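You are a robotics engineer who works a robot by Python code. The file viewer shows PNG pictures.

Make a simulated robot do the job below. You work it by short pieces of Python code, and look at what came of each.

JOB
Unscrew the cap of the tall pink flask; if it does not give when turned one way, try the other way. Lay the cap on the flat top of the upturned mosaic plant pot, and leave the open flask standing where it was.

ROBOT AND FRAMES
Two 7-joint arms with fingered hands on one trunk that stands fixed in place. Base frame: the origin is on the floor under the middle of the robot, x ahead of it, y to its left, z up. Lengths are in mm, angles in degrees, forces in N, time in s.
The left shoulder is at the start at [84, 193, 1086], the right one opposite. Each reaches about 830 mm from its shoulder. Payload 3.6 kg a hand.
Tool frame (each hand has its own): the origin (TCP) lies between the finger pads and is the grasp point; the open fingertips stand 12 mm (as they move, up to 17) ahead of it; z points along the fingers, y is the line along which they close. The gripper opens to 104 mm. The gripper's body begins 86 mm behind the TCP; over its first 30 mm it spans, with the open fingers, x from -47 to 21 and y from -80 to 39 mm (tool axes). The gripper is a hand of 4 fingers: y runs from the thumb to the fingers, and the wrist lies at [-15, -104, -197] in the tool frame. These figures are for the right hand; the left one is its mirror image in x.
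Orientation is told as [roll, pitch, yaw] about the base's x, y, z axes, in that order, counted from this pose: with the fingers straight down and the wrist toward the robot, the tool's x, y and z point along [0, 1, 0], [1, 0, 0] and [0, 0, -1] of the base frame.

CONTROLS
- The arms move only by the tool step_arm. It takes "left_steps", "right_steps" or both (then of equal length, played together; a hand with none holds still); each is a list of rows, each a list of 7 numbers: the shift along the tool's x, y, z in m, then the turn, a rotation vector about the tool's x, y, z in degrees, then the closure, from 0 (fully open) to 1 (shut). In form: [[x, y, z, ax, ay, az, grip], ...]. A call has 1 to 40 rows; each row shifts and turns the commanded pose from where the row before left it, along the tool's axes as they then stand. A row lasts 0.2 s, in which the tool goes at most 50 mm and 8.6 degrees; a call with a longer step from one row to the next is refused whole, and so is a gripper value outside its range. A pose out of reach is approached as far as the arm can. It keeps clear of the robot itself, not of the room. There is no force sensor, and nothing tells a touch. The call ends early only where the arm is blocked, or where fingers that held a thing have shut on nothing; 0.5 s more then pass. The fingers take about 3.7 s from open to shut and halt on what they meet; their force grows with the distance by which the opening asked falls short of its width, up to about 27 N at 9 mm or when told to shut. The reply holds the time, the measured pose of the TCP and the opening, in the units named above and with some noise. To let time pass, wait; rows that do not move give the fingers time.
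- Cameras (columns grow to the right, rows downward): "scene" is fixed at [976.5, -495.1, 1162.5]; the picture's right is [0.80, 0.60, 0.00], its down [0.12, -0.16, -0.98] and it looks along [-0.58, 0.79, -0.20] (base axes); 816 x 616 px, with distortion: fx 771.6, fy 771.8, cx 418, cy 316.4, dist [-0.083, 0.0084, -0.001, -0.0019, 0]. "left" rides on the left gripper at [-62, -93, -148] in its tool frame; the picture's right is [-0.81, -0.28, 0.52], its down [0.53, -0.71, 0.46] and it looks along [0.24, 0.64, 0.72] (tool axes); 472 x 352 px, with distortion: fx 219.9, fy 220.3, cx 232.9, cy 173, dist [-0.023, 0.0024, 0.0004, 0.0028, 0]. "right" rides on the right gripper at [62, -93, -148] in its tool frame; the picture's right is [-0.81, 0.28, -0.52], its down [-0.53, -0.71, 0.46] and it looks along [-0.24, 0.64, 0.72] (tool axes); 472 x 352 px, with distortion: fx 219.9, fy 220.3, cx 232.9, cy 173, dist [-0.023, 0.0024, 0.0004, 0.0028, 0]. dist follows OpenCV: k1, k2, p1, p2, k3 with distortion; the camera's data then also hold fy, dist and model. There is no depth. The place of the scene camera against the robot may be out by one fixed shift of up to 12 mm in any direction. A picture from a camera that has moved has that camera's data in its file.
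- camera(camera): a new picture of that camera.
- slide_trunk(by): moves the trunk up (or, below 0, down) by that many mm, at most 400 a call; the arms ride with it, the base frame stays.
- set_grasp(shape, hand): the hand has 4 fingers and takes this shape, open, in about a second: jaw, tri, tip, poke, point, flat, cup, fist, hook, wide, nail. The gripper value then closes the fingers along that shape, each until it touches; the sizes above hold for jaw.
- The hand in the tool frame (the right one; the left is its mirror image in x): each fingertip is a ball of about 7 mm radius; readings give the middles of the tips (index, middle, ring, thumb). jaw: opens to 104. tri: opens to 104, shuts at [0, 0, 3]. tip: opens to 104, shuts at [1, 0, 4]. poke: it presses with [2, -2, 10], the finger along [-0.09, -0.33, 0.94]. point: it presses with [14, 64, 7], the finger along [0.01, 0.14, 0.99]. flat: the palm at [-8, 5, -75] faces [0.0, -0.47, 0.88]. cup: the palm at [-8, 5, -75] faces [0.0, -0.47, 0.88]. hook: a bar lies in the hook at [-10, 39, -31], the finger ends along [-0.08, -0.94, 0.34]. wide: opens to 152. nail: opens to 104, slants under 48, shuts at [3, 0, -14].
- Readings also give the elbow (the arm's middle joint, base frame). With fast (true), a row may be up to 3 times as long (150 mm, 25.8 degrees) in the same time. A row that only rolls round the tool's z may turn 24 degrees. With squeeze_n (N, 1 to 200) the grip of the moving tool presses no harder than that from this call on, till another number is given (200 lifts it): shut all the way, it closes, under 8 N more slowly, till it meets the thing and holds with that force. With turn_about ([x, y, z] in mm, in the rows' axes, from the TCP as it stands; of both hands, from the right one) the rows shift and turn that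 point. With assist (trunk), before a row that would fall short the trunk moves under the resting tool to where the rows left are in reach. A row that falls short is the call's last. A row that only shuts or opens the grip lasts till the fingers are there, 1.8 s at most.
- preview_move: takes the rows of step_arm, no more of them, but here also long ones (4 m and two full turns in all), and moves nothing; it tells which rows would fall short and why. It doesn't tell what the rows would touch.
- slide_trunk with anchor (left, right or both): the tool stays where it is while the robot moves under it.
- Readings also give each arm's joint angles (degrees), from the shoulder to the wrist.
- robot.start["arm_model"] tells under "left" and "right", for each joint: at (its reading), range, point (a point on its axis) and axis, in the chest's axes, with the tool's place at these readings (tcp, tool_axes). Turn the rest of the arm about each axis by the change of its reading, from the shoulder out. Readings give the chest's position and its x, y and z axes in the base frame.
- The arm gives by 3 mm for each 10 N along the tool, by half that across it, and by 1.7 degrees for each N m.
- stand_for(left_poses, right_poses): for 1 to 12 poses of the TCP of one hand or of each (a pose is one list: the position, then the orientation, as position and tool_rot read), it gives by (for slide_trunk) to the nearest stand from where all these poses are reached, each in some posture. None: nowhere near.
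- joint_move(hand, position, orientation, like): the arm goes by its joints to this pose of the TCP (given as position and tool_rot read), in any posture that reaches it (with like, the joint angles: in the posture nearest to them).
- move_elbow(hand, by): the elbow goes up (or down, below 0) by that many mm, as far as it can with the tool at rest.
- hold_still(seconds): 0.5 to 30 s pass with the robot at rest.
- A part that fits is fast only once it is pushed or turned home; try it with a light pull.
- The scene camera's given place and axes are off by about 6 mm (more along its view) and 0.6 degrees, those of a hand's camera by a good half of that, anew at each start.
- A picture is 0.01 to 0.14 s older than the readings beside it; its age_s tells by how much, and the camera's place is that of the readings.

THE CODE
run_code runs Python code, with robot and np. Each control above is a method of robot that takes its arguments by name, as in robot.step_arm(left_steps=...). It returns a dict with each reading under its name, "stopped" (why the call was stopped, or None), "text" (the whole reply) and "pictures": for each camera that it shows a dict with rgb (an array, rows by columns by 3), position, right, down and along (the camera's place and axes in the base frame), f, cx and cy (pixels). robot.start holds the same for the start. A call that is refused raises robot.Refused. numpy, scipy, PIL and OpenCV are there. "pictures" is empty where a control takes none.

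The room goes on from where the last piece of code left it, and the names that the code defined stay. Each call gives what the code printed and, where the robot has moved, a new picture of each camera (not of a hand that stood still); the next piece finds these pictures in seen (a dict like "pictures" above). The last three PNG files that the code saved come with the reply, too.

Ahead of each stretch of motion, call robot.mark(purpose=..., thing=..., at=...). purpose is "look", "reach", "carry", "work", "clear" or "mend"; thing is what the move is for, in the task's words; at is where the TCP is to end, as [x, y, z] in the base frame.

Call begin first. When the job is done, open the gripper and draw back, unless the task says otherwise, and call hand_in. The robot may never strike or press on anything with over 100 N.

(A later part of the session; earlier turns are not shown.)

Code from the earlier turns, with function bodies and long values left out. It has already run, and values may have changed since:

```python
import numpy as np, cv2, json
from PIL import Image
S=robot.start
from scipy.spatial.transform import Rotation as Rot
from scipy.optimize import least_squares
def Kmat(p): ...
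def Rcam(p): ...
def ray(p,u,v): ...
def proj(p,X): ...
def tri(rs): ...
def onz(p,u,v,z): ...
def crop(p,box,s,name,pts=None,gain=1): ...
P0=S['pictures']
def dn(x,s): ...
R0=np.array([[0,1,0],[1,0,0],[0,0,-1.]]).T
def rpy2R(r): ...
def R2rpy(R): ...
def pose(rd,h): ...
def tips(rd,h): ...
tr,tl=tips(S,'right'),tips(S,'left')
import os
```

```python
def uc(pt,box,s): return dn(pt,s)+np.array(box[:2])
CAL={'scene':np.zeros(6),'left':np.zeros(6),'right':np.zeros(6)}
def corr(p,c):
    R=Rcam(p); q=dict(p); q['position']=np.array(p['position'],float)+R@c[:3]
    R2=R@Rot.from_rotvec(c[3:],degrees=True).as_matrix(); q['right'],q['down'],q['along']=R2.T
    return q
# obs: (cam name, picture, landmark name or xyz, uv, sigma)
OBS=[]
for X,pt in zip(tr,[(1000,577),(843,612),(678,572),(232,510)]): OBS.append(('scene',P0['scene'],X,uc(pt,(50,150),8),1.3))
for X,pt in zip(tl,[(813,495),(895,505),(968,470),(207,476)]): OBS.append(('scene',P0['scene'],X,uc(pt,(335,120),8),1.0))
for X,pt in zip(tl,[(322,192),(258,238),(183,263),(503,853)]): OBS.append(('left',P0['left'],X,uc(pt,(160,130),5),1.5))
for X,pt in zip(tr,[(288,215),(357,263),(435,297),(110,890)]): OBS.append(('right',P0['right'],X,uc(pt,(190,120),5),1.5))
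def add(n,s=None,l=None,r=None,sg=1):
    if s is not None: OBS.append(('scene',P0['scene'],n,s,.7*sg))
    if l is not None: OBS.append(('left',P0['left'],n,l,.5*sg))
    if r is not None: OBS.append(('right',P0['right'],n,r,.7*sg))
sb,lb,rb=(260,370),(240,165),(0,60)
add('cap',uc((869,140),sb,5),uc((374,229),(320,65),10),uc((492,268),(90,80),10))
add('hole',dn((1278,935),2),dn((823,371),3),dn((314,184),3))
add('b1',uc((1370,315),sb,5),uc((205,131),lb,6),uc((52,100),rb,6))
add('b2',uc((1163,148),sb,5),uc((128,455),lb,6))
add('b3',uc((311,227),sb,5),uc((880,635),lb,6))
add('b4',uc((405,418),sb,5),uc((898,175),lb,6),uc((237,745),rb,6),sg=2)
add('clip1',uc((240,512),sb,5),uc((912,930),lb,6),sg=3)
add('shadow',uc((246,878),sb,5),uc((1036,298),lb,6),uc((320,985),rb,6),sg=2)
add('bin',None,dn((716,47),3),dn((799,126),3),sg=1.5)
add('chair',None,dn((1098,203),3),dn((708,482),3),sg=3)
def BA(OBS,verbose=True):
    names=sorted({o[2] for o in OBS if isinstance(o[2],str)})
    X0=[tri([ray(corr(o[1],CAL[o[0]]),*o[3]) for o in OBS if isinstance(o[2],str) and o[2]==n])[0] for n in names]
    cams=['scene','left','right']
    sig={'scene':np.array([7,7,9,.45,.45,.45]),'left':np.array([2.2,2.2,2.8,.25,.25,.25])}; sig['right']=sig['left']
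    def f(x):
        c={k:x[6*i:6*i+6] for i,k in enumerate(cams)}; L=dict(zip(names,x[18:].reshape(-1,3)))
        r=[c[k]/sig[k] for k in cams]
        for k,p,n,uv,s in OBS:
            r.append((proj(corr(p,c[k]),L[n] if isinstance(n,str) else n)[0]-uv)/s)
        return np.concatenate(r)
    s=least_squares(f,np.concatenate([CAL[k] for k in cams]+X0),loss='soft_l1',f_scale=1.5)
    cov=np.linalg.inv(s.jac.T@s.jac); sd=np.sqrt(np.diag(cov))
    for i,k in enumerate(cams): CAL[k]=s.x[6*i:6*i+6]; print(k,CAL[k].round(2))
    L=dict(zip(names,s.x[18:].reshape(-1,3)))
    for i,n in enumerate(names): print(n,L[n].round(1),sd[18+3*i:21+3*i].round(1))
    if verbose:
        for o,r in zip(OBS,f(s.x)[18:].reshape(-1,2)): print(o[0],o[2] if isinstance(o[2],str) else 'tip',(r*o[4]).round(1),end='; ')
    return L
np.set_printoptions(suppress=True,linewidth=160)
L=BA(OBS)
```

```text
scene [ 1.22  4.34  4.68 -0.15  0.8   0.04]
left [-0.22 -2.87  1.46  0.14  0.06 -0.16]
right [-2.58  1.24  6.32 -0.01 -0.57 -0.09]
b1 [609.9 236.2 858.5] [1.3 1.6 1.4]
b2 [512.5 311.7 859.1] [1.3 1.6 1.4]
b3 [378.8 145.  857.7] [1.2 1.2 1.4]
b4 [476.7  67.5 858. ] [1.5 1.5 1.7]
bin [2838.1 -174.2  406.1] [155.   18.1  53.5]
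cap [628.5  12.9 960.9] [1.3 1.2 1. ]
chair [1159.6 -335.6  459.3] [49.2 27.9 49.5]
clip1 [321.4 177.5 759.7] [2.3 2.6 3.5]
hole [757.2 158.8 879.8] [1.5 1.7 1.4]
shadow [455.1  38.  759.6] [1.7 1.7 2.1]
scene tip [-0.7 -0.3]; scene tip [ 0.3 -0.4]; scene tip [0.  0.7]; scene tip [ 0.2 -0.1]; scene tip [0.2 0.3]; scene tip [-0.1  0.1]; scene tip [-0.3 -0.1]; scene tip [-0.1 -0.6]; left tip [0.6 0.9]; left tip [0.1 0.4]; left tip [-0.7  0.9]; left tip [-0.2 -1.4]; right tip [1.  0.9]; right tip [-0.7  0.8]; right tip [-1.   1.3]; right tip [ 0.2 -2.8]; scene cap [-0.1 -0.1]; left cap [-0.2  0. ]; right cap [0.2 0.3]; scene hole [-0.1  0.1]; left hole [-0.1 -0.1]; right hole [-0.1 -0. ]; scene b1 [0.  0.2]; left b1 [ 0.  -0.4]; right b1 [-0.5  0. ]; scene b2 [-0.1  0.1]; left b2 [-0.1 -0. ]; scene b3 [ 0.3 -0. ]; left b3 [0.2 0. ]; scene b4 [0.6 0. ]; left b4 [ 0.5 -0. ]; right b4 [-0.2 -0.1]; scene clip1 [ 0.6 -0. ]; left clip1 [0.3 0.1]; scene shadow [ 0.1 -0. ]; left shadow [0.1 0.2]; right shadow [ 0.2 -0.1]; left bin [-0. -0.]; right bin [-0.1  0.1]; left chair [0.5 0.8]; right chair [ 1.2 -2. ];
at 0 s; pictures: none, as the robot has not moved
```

```python
def C(pics,k): return corr(pics[k],CAL[k])
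sc=C(P0,'scene'); lc=C(P0,'left'); rc=C(P0,'right')
cap=L['cap']; hole=L['hole']
def rad_at(p,uv,c):
    o,d=ray(p,*uv); n=np.array([-d[1],d[0]]);n/=np.linalg.norm(n)
    t=(c[:2]-o[:2])@d[:2]/(d[:2]@d[:2]); return round((o[:2]-c[:2])@n,1),round(o[2]+t*d[2],1)
def z_front(p,uv,c,r):
    o,d=ray(p,*uv); a=d[:2]@d[:2]; b=2*d[:2]@(o[:2]-c[:2]); cc=np.sum((o[:2]-c[:2])**2)-r*r
    t=(-b-np.sqrt(b*b-4*a*cc))/2/a; return (o+t*d).round(1)
bb=(360,370)
for pt in [(205,145),(534,145),(205,260),(531,260),(158,430),(575,430),(160,800),(568,800),(164,1180),(559,1180)]:
    print(pt,rad_at(sc,uc(pt,bb,5),cap))
print(z_front(sc,uc((368,192),bb,5),cap,27),z_front(sc,uc((368,316),bb,5),cap,27),z_front(sc,uc((368,345),bb,5),cap,26),z_front(sc,uc((368,485),bb,5),cap,34.5))
print('bottom',z_front(lc,uc((450,958),(320,65),10),cap,34),z_front(rc,uc((310,975),(90,80),10),cap,34))
def circ(c,r,z,n=60):
    a=np.linspace(0,2*np.pi,n,endpoint=False); return np.stack([c[0]+r*np.cos(a),c[1]+r*np.sin(a),np.full(n,z)],1)
for pt in [(1108,930),(1455,955),(1290,1008),(1260,877)]:
    X=onz(sc,*dn(pt,2),hole[2]); print(X.round(1),np.linalg.norm(X-hole).round(1))
print(rad_at(sc,dn((1052,1080),2),hole),rad_at(sc,dn((1500,1080),2),hole))
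# top view at table height
def topview(p,z,x0=250,x1=1000,y0=-250,y1=500):
    xs=np.arange(x1,x0,-1.);ys=np.arange(y1,y0,-1.)
    X,Y=np.meshgrid(xs,ys,indexing='ij'); uv=proj(p,np.stack([X.ravel(),Y.ravel(),np.full(X.size,z)],1)).reshape(*X.shape,2).astype(np.float32)
    a=cv2.remap(p['rgb'],uv[...,0],uv[...,1],cv2.INTER_CUBIC)
    for x in range(300,1000,100): cv2.line(a,(0,x1-x),(750,x1-x),(0,255,0),1); cv2.putText(a,str(x),(2,x1-x),0,.4,(255,0,0))
    for y in range(-200,500,100): cv2.line(a,(y1-y,0),(y1-y,750),(0,255,0),1); cv2.putText(a,str(y),(y1-y,10),0,.4,(255,0,0))
    return a
Image.fromarray(np.hstack([topview(lc,758),topview(rc,758)])).save('a.png')
pts=np.vstack([circ(cap,27,961),circ(cap,27,939),circ(cap,35,915),circ(cap,35,758),circ(hole,75,hole[2])])
crop(sc,(360,370,780,616),3,'b.png',proj(sc,pts))
crop(lc,(230,65,400,185),7,'c.png',proj(lc,pts))
```

```text
(205, 145) (np.float64(27.1), np.float64(960.1))
(534, 145) (np.float64(-27.4), np.float64(960.6))
(205, 260) (np.float64(27.2), np.float64(940.0))
(531, 260) (np.float64(-27.3), np.float64(940.5))
(158, 430) (np.float64(35.2), np.float64(910.0))
(575, 430) (np.float64(-35.2), np.float64(910.6))
(160, 800) (np.float64(35.2), np.float64(841.6))
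(568, 800) (np.float64(-35.4), np.float64(842.4))
(164, 1180) (np.float64(34.9), np.float64(767.1))
(559, 1180) (np.float64(-35.4), np.float64(768.0))
[643.8  -9.3 960.8] [643.9  -9.2 940. ] [643.4  -8.4 934.6] [648.4 -15.3 914.1]
bottom [601.9  34.  765.6] [598.1  -2.2 764.2]
[690.3 119.8 879.8] 77.5
[831.3 181.9 879.8] 77.6
[788.4  87.9 879.8] 77.5
[723.1 226.1 879.8] 75.4
(np.float64(100.2), np.float64(799.7)) (np.float64(-101.9), np.float64(828.5))
at 0 s; pictures: a.png, b.png, c.png
```

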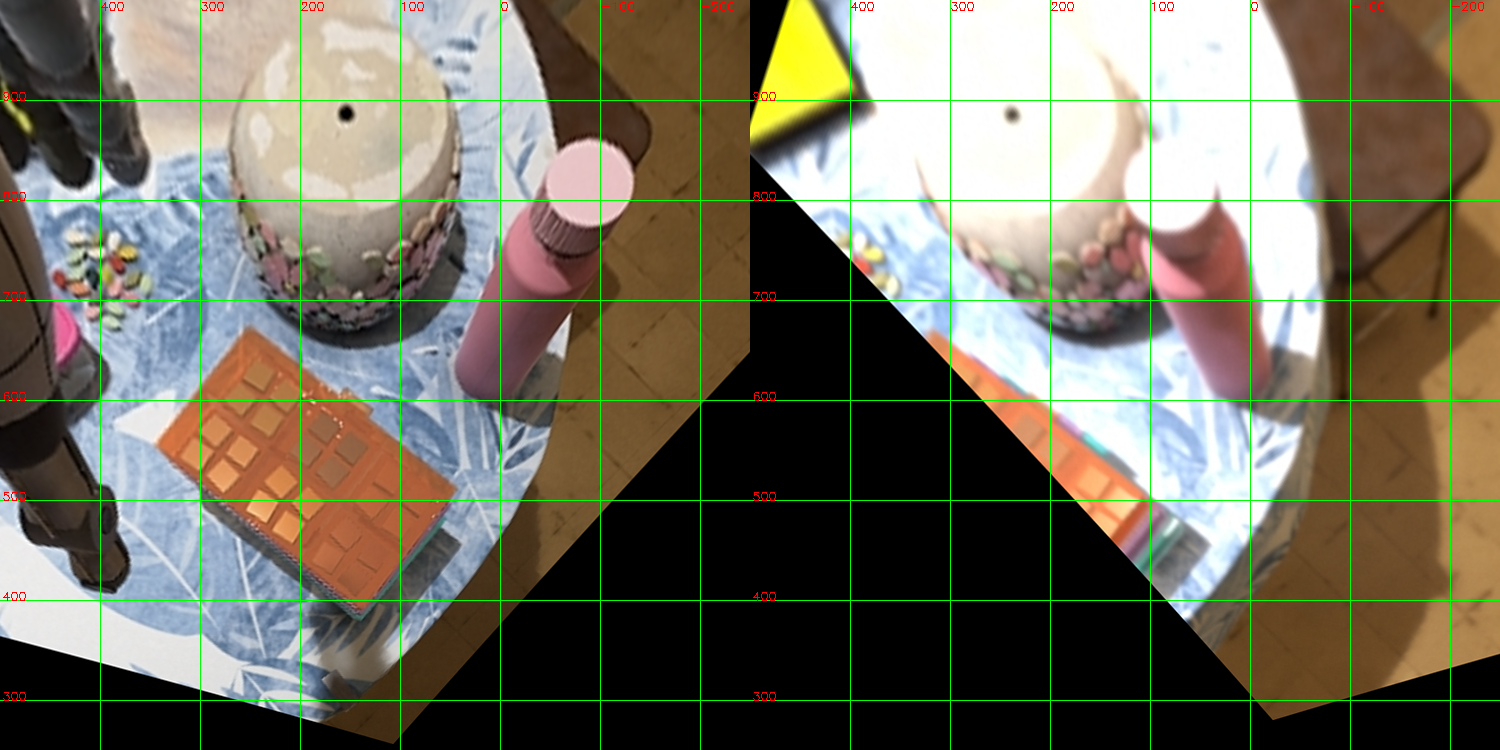

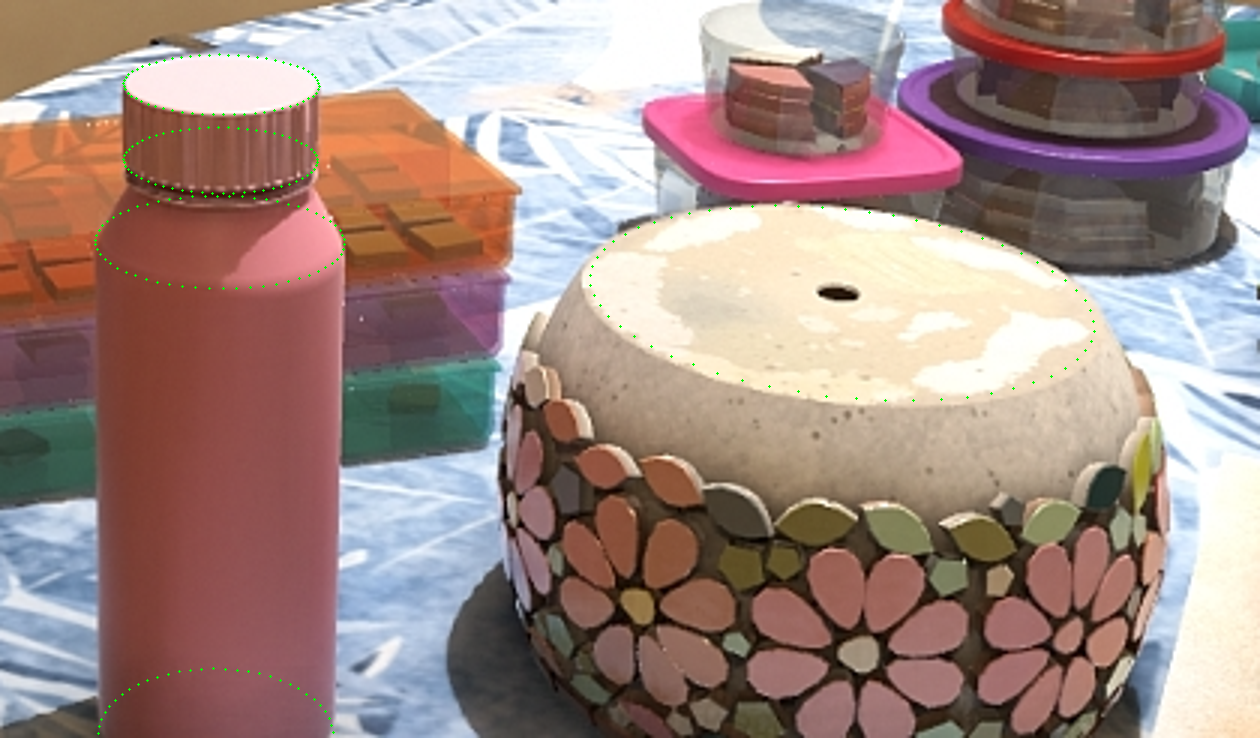

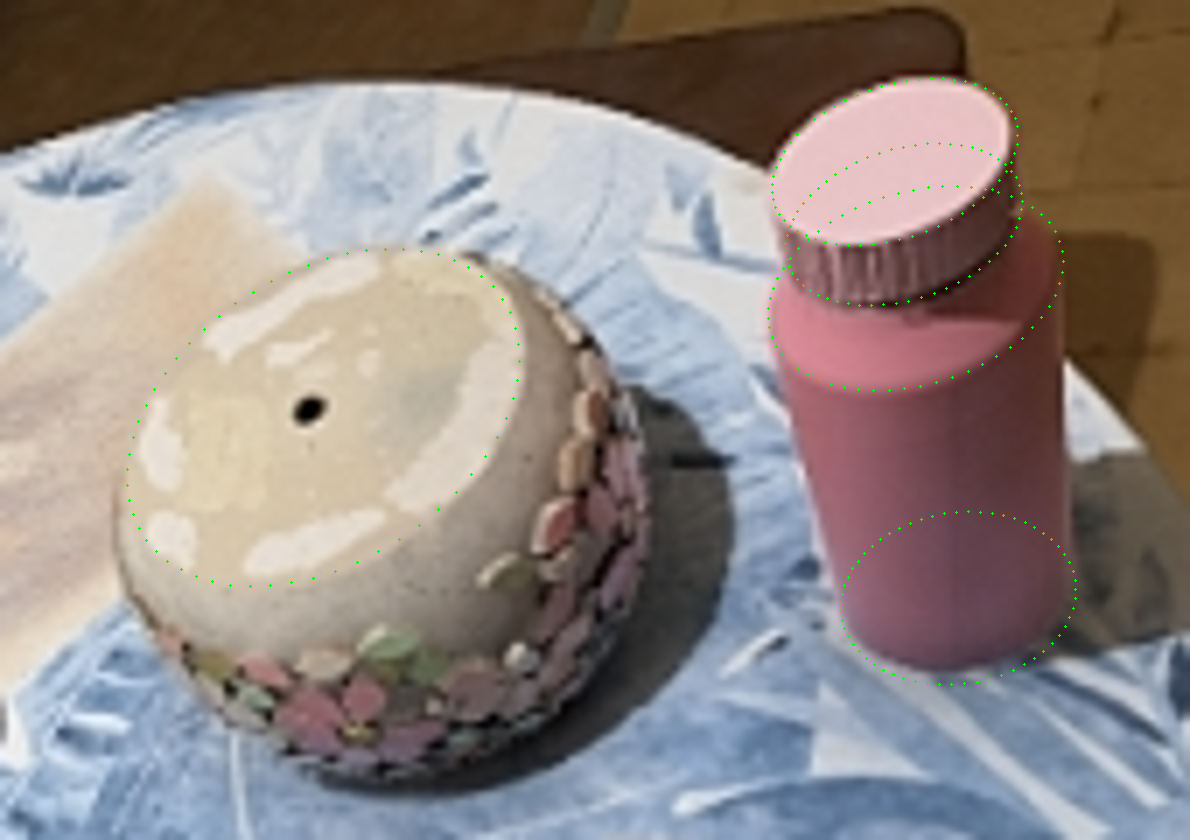

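```python
from scipy.spatial.transform import Slerp
from scipy.interpolate import CubicSpline
CMD={'left':(np.array(S['left_position'],float),rpy2R([0,0,0])),'right':(np.array(S['right_position'],float),rpy2R([0,0,0]))}
def rows_from(start,poses,grips):
    p,R=start; out=[]
    if np.isscalar(grips): grips=[grips]*len(poses)
    for (q,Q),g in zip(poses,grips):
        out.append([*map(float,R.T@(q-p)/1000),*map(float,Rot.from_matrix(R.T@Q).as_rotvec(degrees=True)),float(g)]); p,R=q,Q
    return out
def bez(pts,t):
    pts=[np.array(p,float) for p in pts]
    while len(pts)>1: pts=[a*(1-t)+b*t for a,b in zip(pts[:-1],pts[1:])]
    return pts[0]
def ease(t): t=np.clip(t,0,1); return t*t*(3-2*t)
def slerp(A,B,t): return A@Rot.from_rotvec(Rot.from_matrix(A.T@B).as_rotvec()*t).as_matrix()
def maxstep(rows):
    r=np.array(rows); return round(np.linalg.norm(r[:,:3],axis=1).max()*1000,1),round(np.linalg.norm(r[:,3:6],axis=1).max(),1)
AX=cap[:2].copy()
for yaw in (-40,-25,-10):
    Rg=rpy2R([90,0,yaw]); pg=np.array([*AX,865.]); p0,Rs=CMD['right']
    N=20
    ps=[(bez([p0,p0+[40,-10,-120],pg-Rg[:,2]*200,pg-Rg[:,2]*90,pg],ease(i/N)),slerp(Rs,Rg,ease(i/N/.85))) for i in range(1,N+1)]
    rows=rows_from(CMD['right'],ps,0); print(maxstep(rows))
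    print(robot.preview_move(right_steps=rows)['text'])
for y0 in (-120,-105,-90):
    ps=[(np.array([*AX,1020.]),rpy2R([0,0,y0])),(np.array([*AX,959.]),rpy2R([0,0,y0]))]+[(np.array([*AX,959.]),rpy2R([0,0,y])) for y in range(y0+15,121,15)]
    print(y0,robot.preview_move(left_steps=rows_from(CMD['left'],ps,0))['text'])
```

```text
(np.float64(29.2), np.float64(8.5))
every row is in reach
right fingertips at the last pose, as now bent (base frame): [[675.0, -22.0, 871.0], [677.0, -22.0, 854.0], [674.0, -25.0, 837.0], [585.0, 53.0, 865.0]]
(np.float64(30.3), np.float64(8.2))
every row is in reach
right fingertips at the last pose, as now bent (base frame): [[683.0, -9.0, 871.0], [684.0, -8.0, 854.0], [682.0, -12.0, 837.0], [576.0, 40.0, 865.0]]
(np.float64(32.2), np.float64(8.0))
every row is in reach
right fingertips at the last pose, as now bent (base frame): [[687.0, 6.0, 871.0], [688.0, 7.0, 854.0], [687.0, 3.0, 837.0], [571.0, 25.0, 865.0]]
-120 left hand would fall short: row 1, 2, 3, 17, 18 (row 1: the arm is stretched; short by 24.0 mm and 9.0 degrees; no clear posture reaches the last pose from here; it does with the tool turned by [-8.0, -29.0, 0.0] degrees about the base axes; with assist the robot looks for a place from which the rows are in reach)
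left fingertips at the last pose, as now bent (base frame): [[605.0, 65.0, 956.0], [590.0, 58.0, 955.0], [575.0, 50.0, 959.0], [659.0, -39.0, 957.0]]
-105 left hand would fall short: row 1, 16, 17 (row 1: the arm is stretched; short by 3.0 mm and 1.0 degrees; no clear posture reaches the last pose from here; it does with the tool turned by [-8.0, -29.0, 0.0] degrees about the base axes; with assist the robot looks for a place from which the rows are in reach)
left fingertips at the last pose, as now bent (base frame): [[605.0, 65.0, 956.0], [590.0, 58.0, 955.0], [575.0, 50.0, 959.0], [659.0, -39.0, 957.0]]
-90 left hand would fall short: row 15, 16 (row 15: joint 6 at its end (1 is at the shoulder); short by 1.0 mm and 17.0 degrees; no clear posture reaches the last pose from here; it does with the tool turned by [-8.0, -29.0, 0.0] degrees about the base axes; with assist the robot looks for a place from which the rows are in reach)
left fingertips at the last pose, as now bent (base frame): [[605.0, 65.0, 956.0], [590.0, 58.0, 955.0], [575.0, 50.0, 959.0], [659.0, -39.0, 957.0]]
at 0 s; pictures: scene
```

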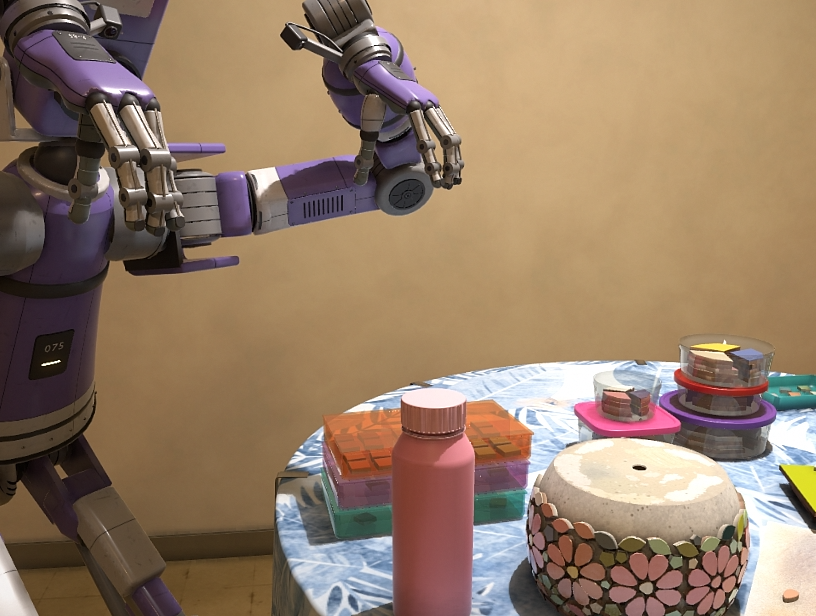

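```python
Rg=rpy2R([90,0,-25]); pg=np.array([*AX,868.]); p0,Rs=CMD['right']; N=22
psR=[(bez([p0,p0+[40,-10,-120],pg-Rg[:,2]*200,pg-Rg[:,2]*100,pg],ease(i/N)),slerp(Rs,Rg,ease(i/N/.8))) for i in range(1,N+1)]
q0,Qs=CMD['left']; qh=np.array([*AX,1000.]); Y0=-80
psL=[(bez([q0,q0+[110,-110,0],qh+[0,0,70],qh],ease(i/N)),rpy2R([0,0,Y0*ease(i/N)])) for i in range(1,N+1)]
gL=[0.22*ease(i/N) for i in range(1,N+1)]
rowsR=rows_from(CMD['right'],psR,0); rowsL=rows_from(CMD['left'],psL,gL)
print(maxstep(rowsR),maxstep(rowsL))
ft=np.array(S['right_fingertips'])
for (p,R),(q,Q) in zip(psR,psL):
    T=p+ft@R.T; print(p.round(0),'tips to flask',(np.linalg.norm(T[:,:2]-AX,axis=1)-35.3-7).round(0),'hands',round(np.linalg.norm(p-q)))
print(robot.preview_move(left_steps=rowsL,right_steps=rowsR)['text'])
```

```text
(np.float64(27.3), np.float64(7.9)) (np.float64(27.2), np.float64(5.4))
[ 452. -150. 1111.] tips to flask [155. 168. 182. 244.] hands 388
[ 454. -151. 1103.] tips to flask [154. 167. 182. 242.] hands 383
[ 459. -152. 1089.] tips to flask [153. 166. 181. 238.] hands 376
[ 465. -153. 1072.] tips to flask [151. 165. 180. 233.] hands 368
[ 473. -154. 1051.] tips to flask [150. 163. 178. 226.] hands 358
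[ 482. -155. 1028.] tips to flask [147. 160. 176. 218.] hands 347
[ 492. -154. 1003.] tips to flask [144. 157. 172. 208.] hands 336
[ 504. -152.  979.] tips to flask [140. 151. 167. 196.] hands 324
[ 516. -148.  955.] tips to flask [135. 145. 159. 182.] hands 311
[ 528. -141.  933.] tips to flask [127. 135. 148. 166.] hands 297
[ 541. -131.  915.] tips to flask [118. 124. 135. 148.] hands 280
[ 553. -119.  900.] tips to flask [106. 110. 120. 129.] hands 262
[ 565. -104.  888.] tips to flask [ 92.  95. 103. 108.] hands 243
[577. -87. 880.] tips to flask [77. 78. 84. 88.] hands 222
[588. -69. 874.] tips to flask [62. 62. 66. 68.] hands 202
[597. -51. 871.] tips to flask [47. 46. 50. 50.] hands 184
[606. -34. 869.] tips to flask [34. 33. 36. 36.] hands 167
[614. -18. 868.] tips to flask [25. 24. 26. 26.] hands 154
[620.  -5. 868.] tips to flask [19. 19. 20. 20.] hands 144
[625.   4. 868.] tips to flask [17. 17. 17. 17.] hands 137
[628.  11. 868.] tips to flask [16. 17. 17. 17.] hands 133
[629.  13. 868.] tips to flask [16. 17. 17. 17.] hands 132
every row is in reach
left fingertips at the last pose, as now bent (base frame): [[633.0, -46.0, 997.0], [650.0, -44.0, 996.0], [667.0, -42.0, 1000.0], [619.0, 70.0, 998.0]]
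right fingertips at the last pose, as now bent (base frame): [[683.0, -8.0, 874.0], [684.0, -8.0, 857.0], [682.0, -11.0, 840.0], [576.0, 40.0, 868.0]]
at 0 s; pictures: scene
```

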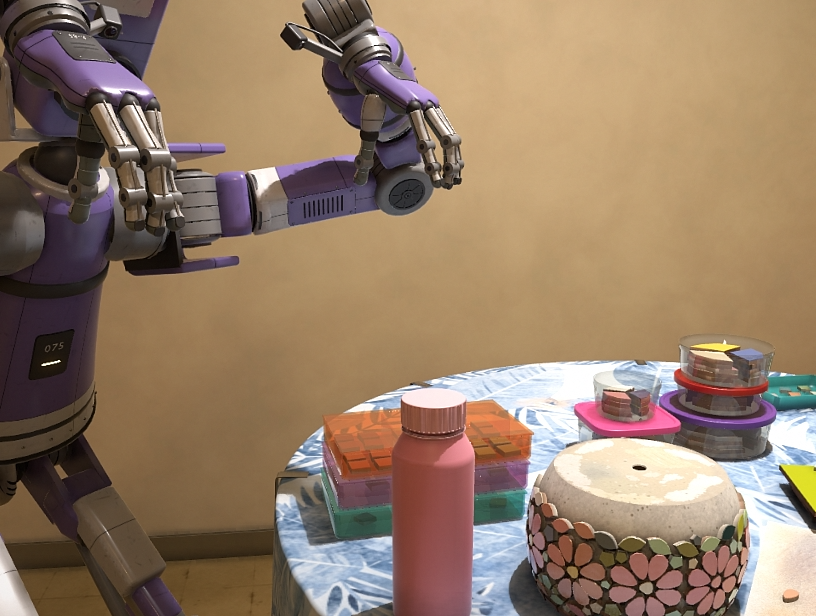

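```python
def report(r):
    print('stopped',r['stopped'],'t',r['time_s'],'chest',r['chest position'])
    for h in('left','right'):
        p,R=pose(r,h); q,Q=CMD[h]
        print(h,r[h+'_position'],r[h+'_tool_rot'],'w',r[h+'_gripper_width'],'| err',(p-q).round(1),Rot.from_matrix(R@Q.T).as_rotvec(degrees=True).round(2))
        print('   tips',r[h+'_fingertips'],'j',r[h+'_joint angles'],'elbow',r[h+'_elbow'])
def go(left=None,right=None,gl=0,gr=0,**kw):
    a={}
    if left is not None: a['left_steps']=rows_from(CMD['left'],left,gl)
    if right is not None: a['right_steps']=rows_from(CMD['right'],right,gr)
    r=robot.step_arm(**a,**kw)
    if left is not None: CMD['left']=left[-1]
    if right is not None: CMD['right']=right[-1]
    report(r); return r
robot.mark(purpose='reach',thing='tall pink flask',at=[float(x) for x in pg.round(1)])
r=robot.set_grasp(shape='tri',hand='left'); report(r)
r1=go(psL,psR,gL,0)
print(r1['text'])
```

```text
stopped None t 0.9 chest [67.8, -0.3, 1097.0]
left [422.6, 238.6, 1131.5] [0.0, 0.0, 0.0] w 101.9 | err [-0.1  0.1  0. ] [0. 0. 0.]
   tips [[-7.9, 58.1, 3.4], [9.1, 58.8, 5.1], [25.6, -6.4, -51.1], [0.5, -59.2, 1.5]] j [130.4, 59.6, -42.7, 121.9, 87.9, -115.2, 55.6] elbow [257.7, 453.7, 1129.5]
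right [450.7, -149.9, 1113.7] [0.1, 0.1, -0.2] w 103.9 | err [0.1 0.  0. ] [ 0.1  0.1 -0.2]
   tips [[5.5, 58.7, 2.4], [-10.8, 59.2, 4.2], [-27.3, 58.8, 0.3], [0.1, -58.9, 1.1]] j [136.1, 46.9, -56.3, 121.1, -96.7, 111.4, -111.9] elbow [303.9, -402.3, 1151.8]
stopped None t 5.8 chest [67.8, -0.3, 1097.0]
left [628.9, 12.2, 1001.1] [0.1, -0.1, -79.8] w 83.8 | err [ 0.4 -0.7  1.1] [-0.08 -0.12  0.2 ]
   tips [[-8.9, 46.4, 4.2], [8.6, 47.5, 3.6], [25.1, -6.2, -54.3], [-0.5, -48.8, 2.9]] j [122.0, 15.8, -60.3, 55.9, 96.2, -84.9, -39.8] elbow [388.3, 252.1, 1093.1]
right [627.3, 13.3, 869.1] [89.8, 0.1, -24.9] w 104.0 | err [-1.2  0.4  1.1] [-0.14  0.18  0.1 ]
   tips [[5.5, 58.7, 2.4], [-10.8, 59.2, 4.2], [-27.3, 58.8, 0.3], [0.1, -58.9, 1.1]] j [49.1, 10.9, -24.3, 97.5, -157.8, 17.4, -95.2] elbow [194.7, -242.8, 795.9]
time_s: 5.8
left_position: [628.9, 12.2, 1001.1]
left_tool_rot: [0.1, -0.1, -79.8]
left_gripper_width: 83.8
left_shape: tri
left_fingertips: [[-8.9, 46.4, 4.2], [8.6, 47.5, 3.6], [25.1, -6.2, -54.3], [-0.5, -48.8, 2.9]]
left_joint angles: [122.0, 15.8, -60.3, 55.9, 96.2, -84.9, -39.8]
left_elbow: [388.3, 252.1, 1093.1]
right_position: [627.3, 13.3, 869.1]
right_tool_rot: [89.8, 0.1, -24.9]
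right_gripper_width: 104.0
right_shape: jaw
right_fingertips: [[5.5, 58.7, 2.4], [-10.8, 59.2, 4.2], [-27.3, 58.8, 0.3], [0.1, -58.9, 1.1]]
right_joint angles: [49.1, 10.9, -24.3, 97.5, -157.8, 17.4, -95.2]
right_elbow: [194.7, -242.8, 795.9]
left joints allow a turn about the tool's z of: [20.0, -160.0]
right joints allow a turn about the tool's z of: [190.0, -120.0]
trunk travel left (down, up): [-317.0, 219.0]
chest position: [67.8, -0.3, 1097.0]
chest axes: [[0.8348, 0.0, -0.5506], [0.0, 1.0, 0.0], [0.5506, 0.0, 0.8348]]
at 6 s; pictures: scene, right, left
```

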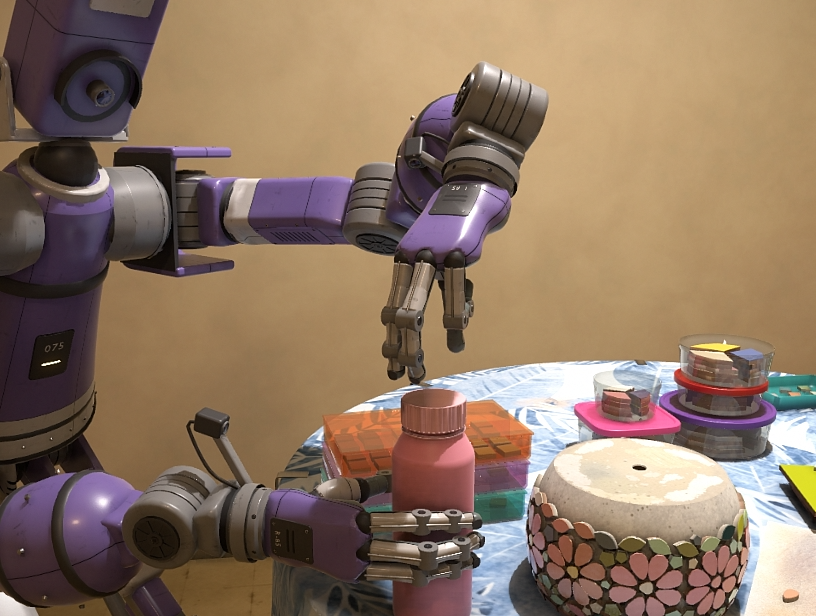

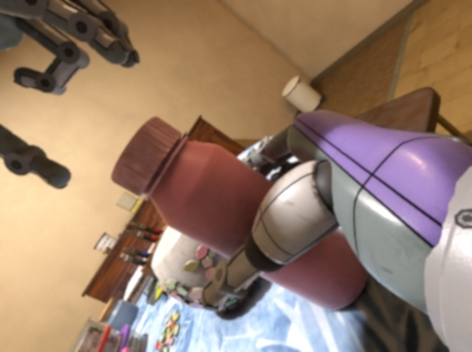

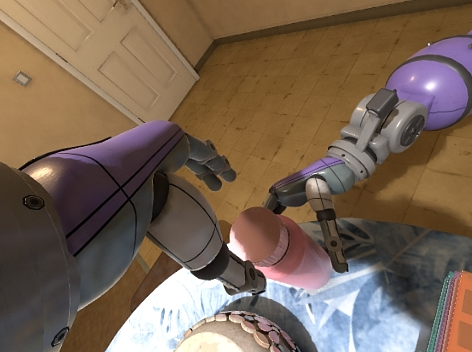

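```python
P1=dict(seen)
def model(c,dz=0): return np.vstack([circ(c,27.2,961+dz),circ(c,27.2,940+dz),circ(c,35.3,912),circ(c,35.3,840),circ(c,35.3,766)])
pts=np.vstack([model(cap),tips(r1,'left'),tips(r1,'right')])
crop(P1['scene'],(340,320,520,616),4,'a.png',proj(C(P1,'scene'),pts),1.2)
crop(P1['left'],(180,130,370,310),6,'b.png',proj(C(P1,'left'),pts),1.3)
crop(P1['right'],(0,30,380,330),4,'c.png',proj(C(P1,'right'),pts),1.2)
```

```text
at 6 s; pictures: a.png, b.png, c.png
```

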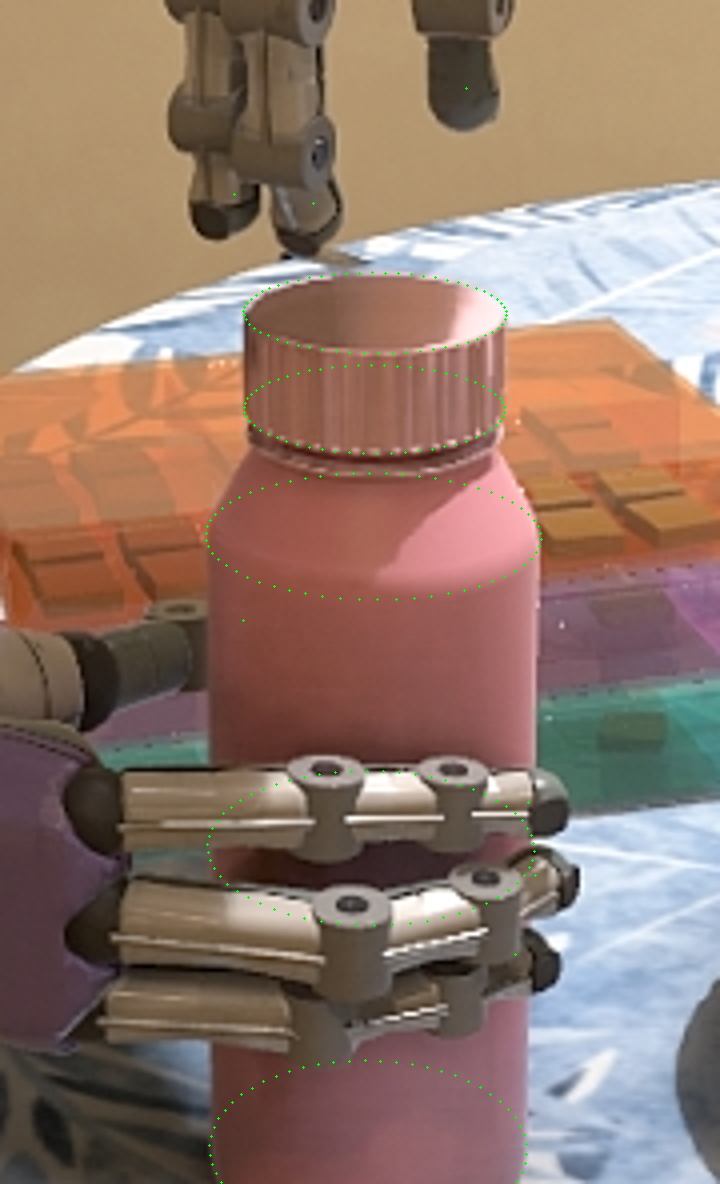

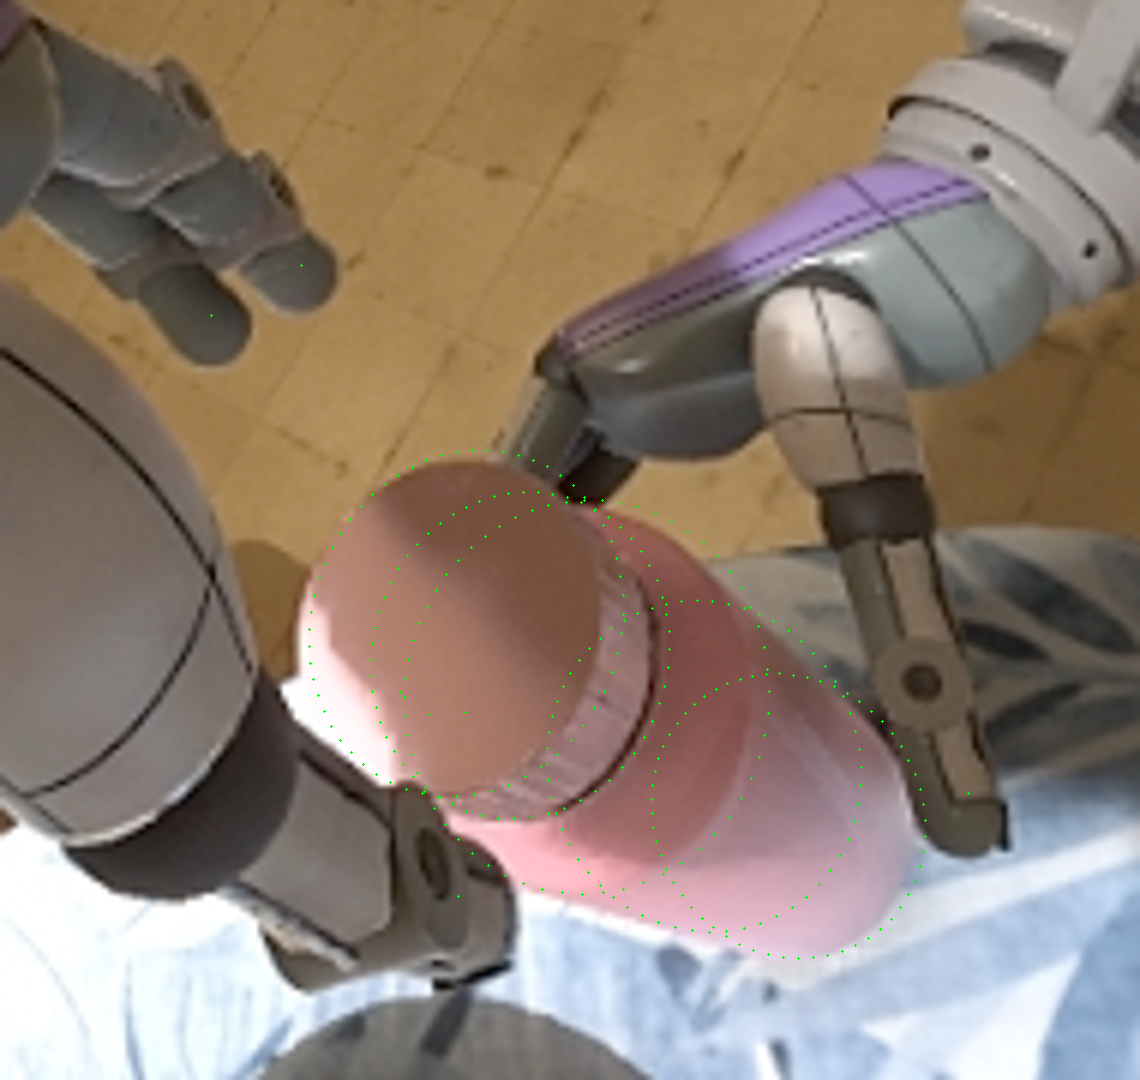

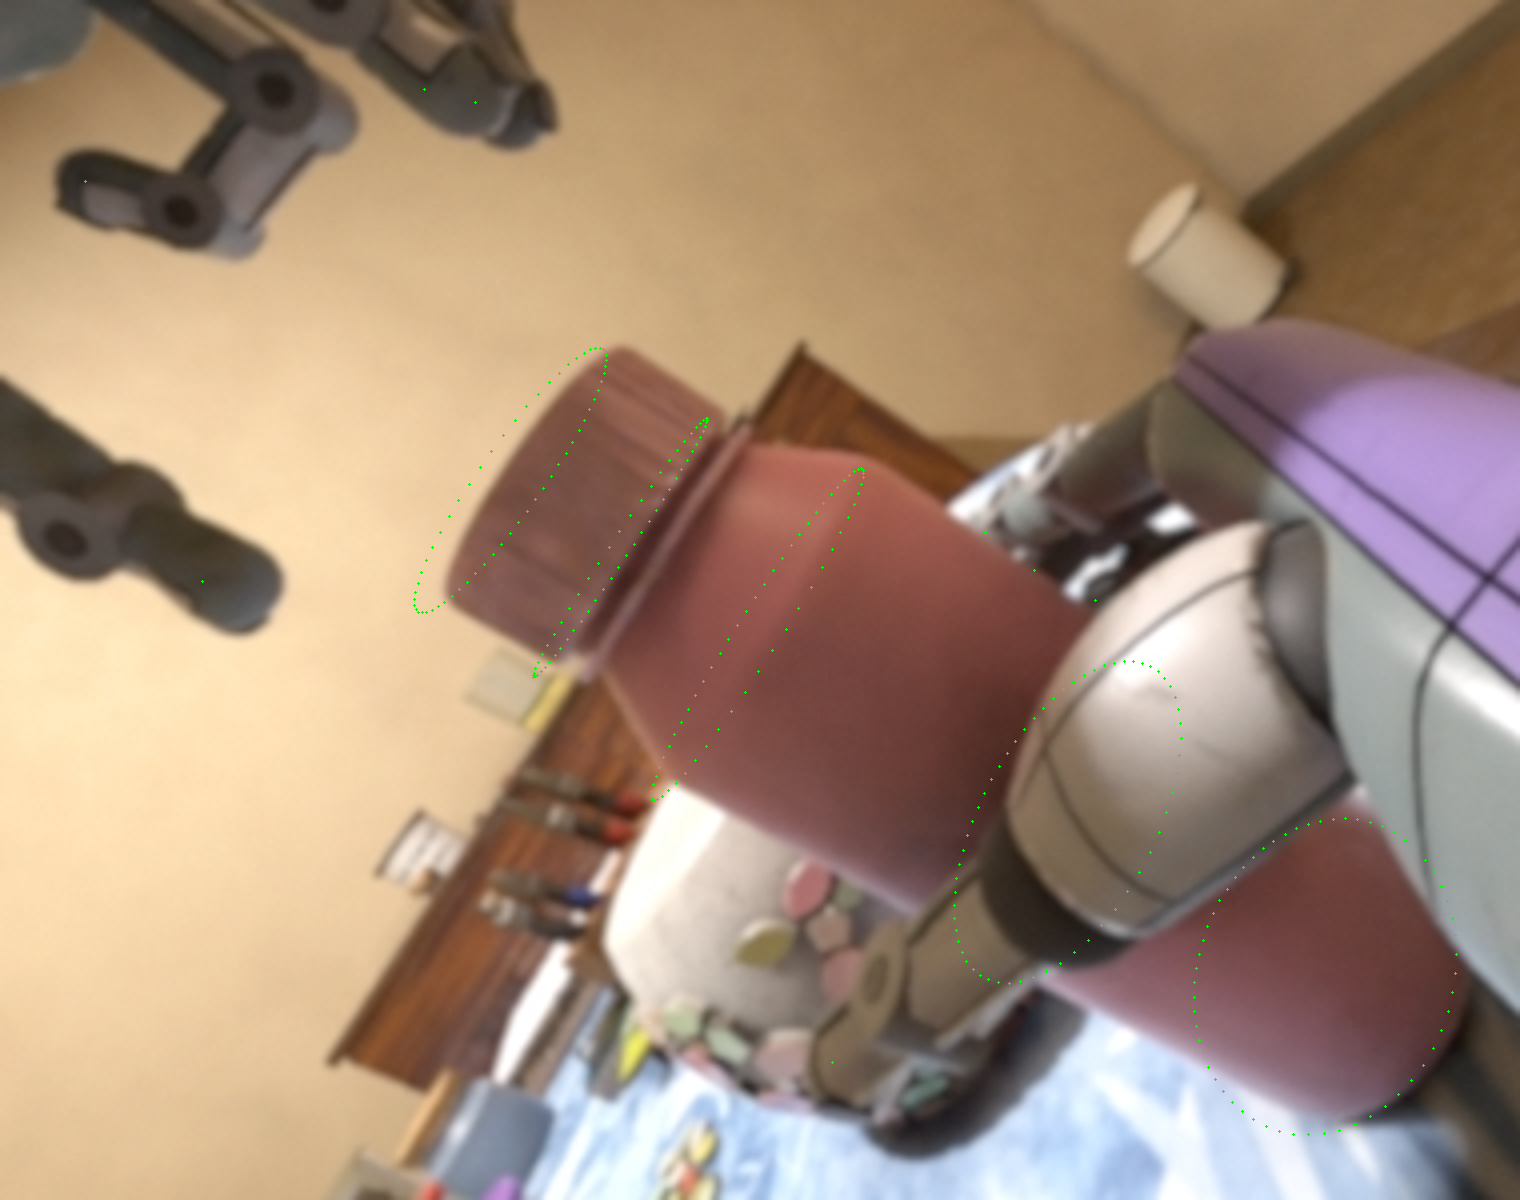

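```python
crop(P1['left'],(220,195,345,300),10,'b.png',None,1.1)
crop(P1['right'],(100,105,280,270),7,'c.png',None,1.2)
```

```text
at 6 s; pictures: b.png, c.png
```

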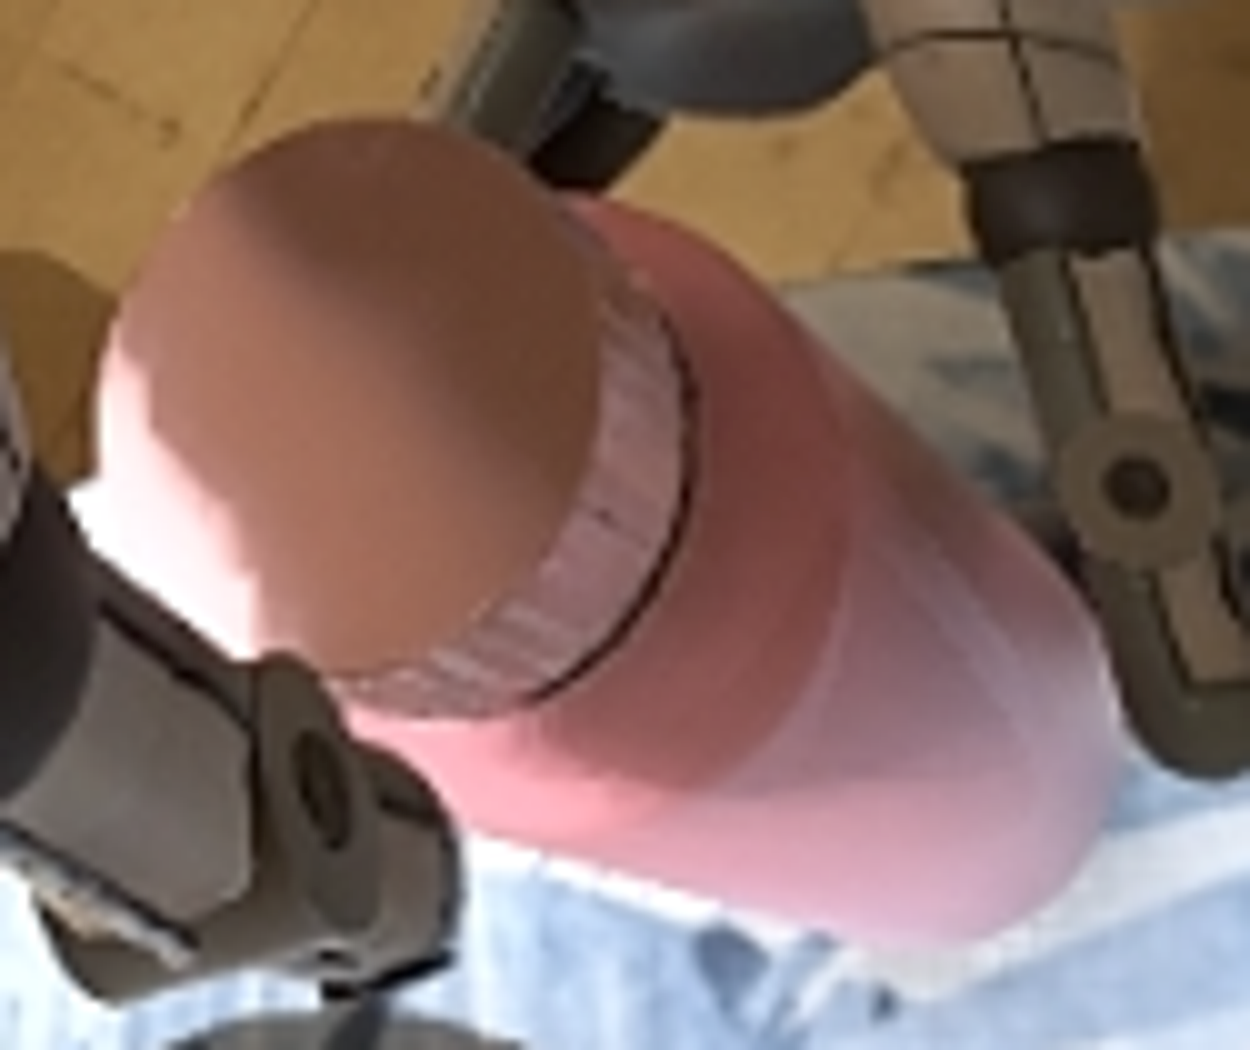

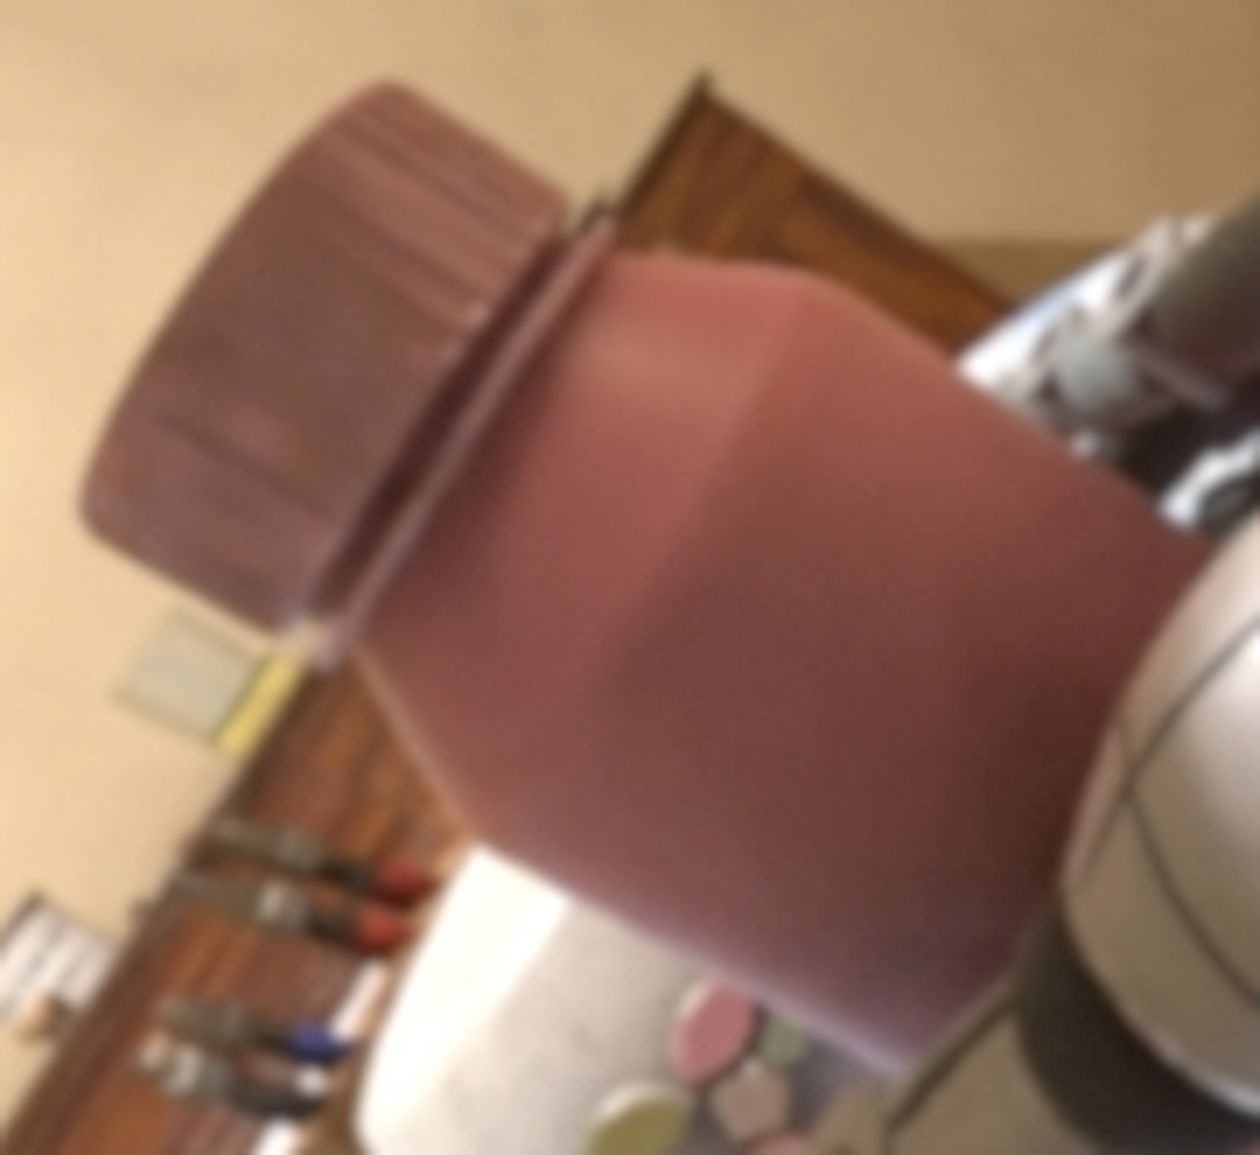

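```python
EDG=[]  # cam, pic, kind, uv
for pt in [(375,118),(250,152),(170,228),(112,330),(97,430),(340,678),(450,640),(540,555),(595,435),(600,310),(500,152)]: EDG.append(('left',P1['left'],'top',uc(pt,(220,195),10)))
for pt in [(900,428),(1040,560),(560,852),(720,903)]: EDG.append(('left',P1['left'],'body',uc(pt,(220,195),10)))
for pt in [(330,112),(250,185),(185,275),(125,385)]: EDG.append(('right',P1['right'],'top',uc(pt,(100,105),7)))
for pt in [(430,100),(540,170),(130,558),(230,611)]: EDG.append(('right',P1['right'],'side',uc(pt,(100,105),7)))
for pt in [(890,317),(1130,487),(540,876),(680,952)]: EDG.append(('right',P1['right'],'body',uc(pt,(100,105),7)))
for pt in [(205,170),(533,170),(205,260),(531,260)]: EDG.append(('scene',P0['scene'],'side',uc(pt,bb,5)))
for pt in [(158,450),(575,450),(160,800),(568,800),(164,1180),(559,1180)]: EDG.append(('scene',P0['scene'],'body',uc(pt,bb,5)))
OBS2=[(k,p,n,uv,s if isinstance(n,str) else s*3) for k,p,n,uv,s in OBS]
OBS2.append(('right',P1['right'],'bin',uc((1163,226),(0,30),4),1.))
def BA2(OBS,EDG,L0):
    names=sorted(L0); cams=['scene','left','right']
    sig={'scene':np.array([7,7,9,.45,.45,.45]),'left':np.array([2.2,2.2,2.8,.25,.25,.25])}; sig['right']=sig['left']
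    def f(x):
        c={k:x[6*i:6*i+6] for i,k in enumerate(cams)}; L=dict(zip(names,x[20:].reshape(-1,3))); rcap,rb=x[18:20]
        r=[c[k]/sig[k] for k in cams]
        for k,p,n,uv,s in OBS: r.append((proj(corr(p,c[k]),L[n] if isinstance(n,str) else n)[0]-uv)/s)
        cc=L['cap']
        for k,p,kind,uv in EDG:
            o,d=ray(corr(p,c[k]),*uv); mmpx=np.linalg.norm(o-cc)/p['f']
            if kind=='top':
                if k=='left':
                    X=o+d*(cc[2]-o[2])/d[2]; e=np.linalg.norm(X-cc)-(rcap-.4)
                else:
                    a=d[:2]@d[:2]; b=2*d[:2]@(o[:2]-cc[:2]); c2=np.sum((o[:2]-cc[:2])**2)-rcap**2
                    t=(-b-np.sqrt(max(b*b-4*a*c2,0)))/2/a; e=o[2]+t*d[2]-cc[2]+.2
            else:
                n=np.array([-d[1],d[0]]);n/=np.linalg.norm(n); e=abs((o[:2]-cc[:2])@n)-(rcap if kind=='side' else rb)
            r.append([e/mmpx/.7])
        return np.concatenate(r)
    s=least_squares(f,np.concatenate([CAL[k] for k in cams]+[[27.2,35.3]]+[L0[n] for n in names]),loss='soft_l1',f_scale=1.5)
    sd=np.sqrt(np.diag(np.linalg.inv(s.jac.T@s.jac)))
    for i,k in enumerate(cams): CAL[k]=s.x[6*i:6*i+6]; print(k,CAL[k].round(2))
    L=dict(zip(names,s.x[20:].reshape(-1,3))); print('radii',s.x[18:20])
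    for i,n in enumerate(names): print(n,L[n].round(1),sd[20+3*i:23+3*i].round(1))
    print(f(s.x)[18:].round(1)); return L,s.x[18:20]
L2,(RC,RB)=BA2(OBS2,EDG,L)
```

```text
scene [ 5.19  6.13 -1.58 -0.16  0.62  0.06]
left [-0.8  -3.79  0.63  0.18  0.07 -0.29]
right [-2.9   1.59  5.02 -0.03 -0.18 -0.04]
radii [27.39030709 35.25069831]
b1 [612.7 235.8 856.3] [1.4 1.5 1.8]
b2 [514.3 311.9 856.8] [1.3 1.7 2.1]
b3 [380.  143.9 855.5] [0.9 1.1 1.9]
b4 [478.6  66.3 855.8] [1.3 1.3 2. ]
bin [2985.4 -192.3  361.7] [104.2  11.9  32.2]
cap [632.3  11.2 959.1] [1.1 0.6 1. ]
chair [1181.3 -348.6  442.7] [50.9 29.  51. ]
clip1 [322.1 176.4 756.9] [2.1 2.5 3.9]
hole [761.2 158.  877.9] [1.7 1.4 1.5]
shadow [457.   36.3 756.9] [1.4 1.5 2.5]
[-0.2 -0.4  0.1 -0.5  0.  -0.2  0.4 -0.3 -0.4 -0.1 -0.5 -0.2 -0.6 -0.3 -0.2 -0.4  0.3  0.4  0.1  0.3 -0.   0.4  0.  -0.1 -0.1  0.1 -0.4  0.1 -0.6  0.2 -0.1
 -1.  -0.1  0.4 -0.9  0.7  1.3  0.4  0.   0.   0.1 -0.1 -0.2 -0.1  0.1  0.2  0.3 -0.8 -0.8  0.  -0.   0.  -0.  -0.   0.2 -0.   0.2  0.   0.3 -0.1  0.3  0.3
  0.2 -0.1  0.3 -0.   0.2  0.  -0.1 -0.1 -0.1  0.3  0.4 -0.1 -0.2 -0.2 -0.3  0.4  0.3  0.5  0.6 -0.9 -0.  -0.1 -0.2 -0.1 -0.8 -0.1 -0.   0.  -0.3 -0.3  0.
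  0.5  0.5 -1.2 -0.9 -0.6  0.1 -0.9  0.7  0.5 -0.5 -0.2  0.4  0.7  0.1  0.7 -0.  -0.1 -0.1 -0.2  0.1 -0.1 -0.1  0.3  0.1  0.4  0.3  0.   0.2]
at 6 s; pictures: none, as the robot has not moved
```

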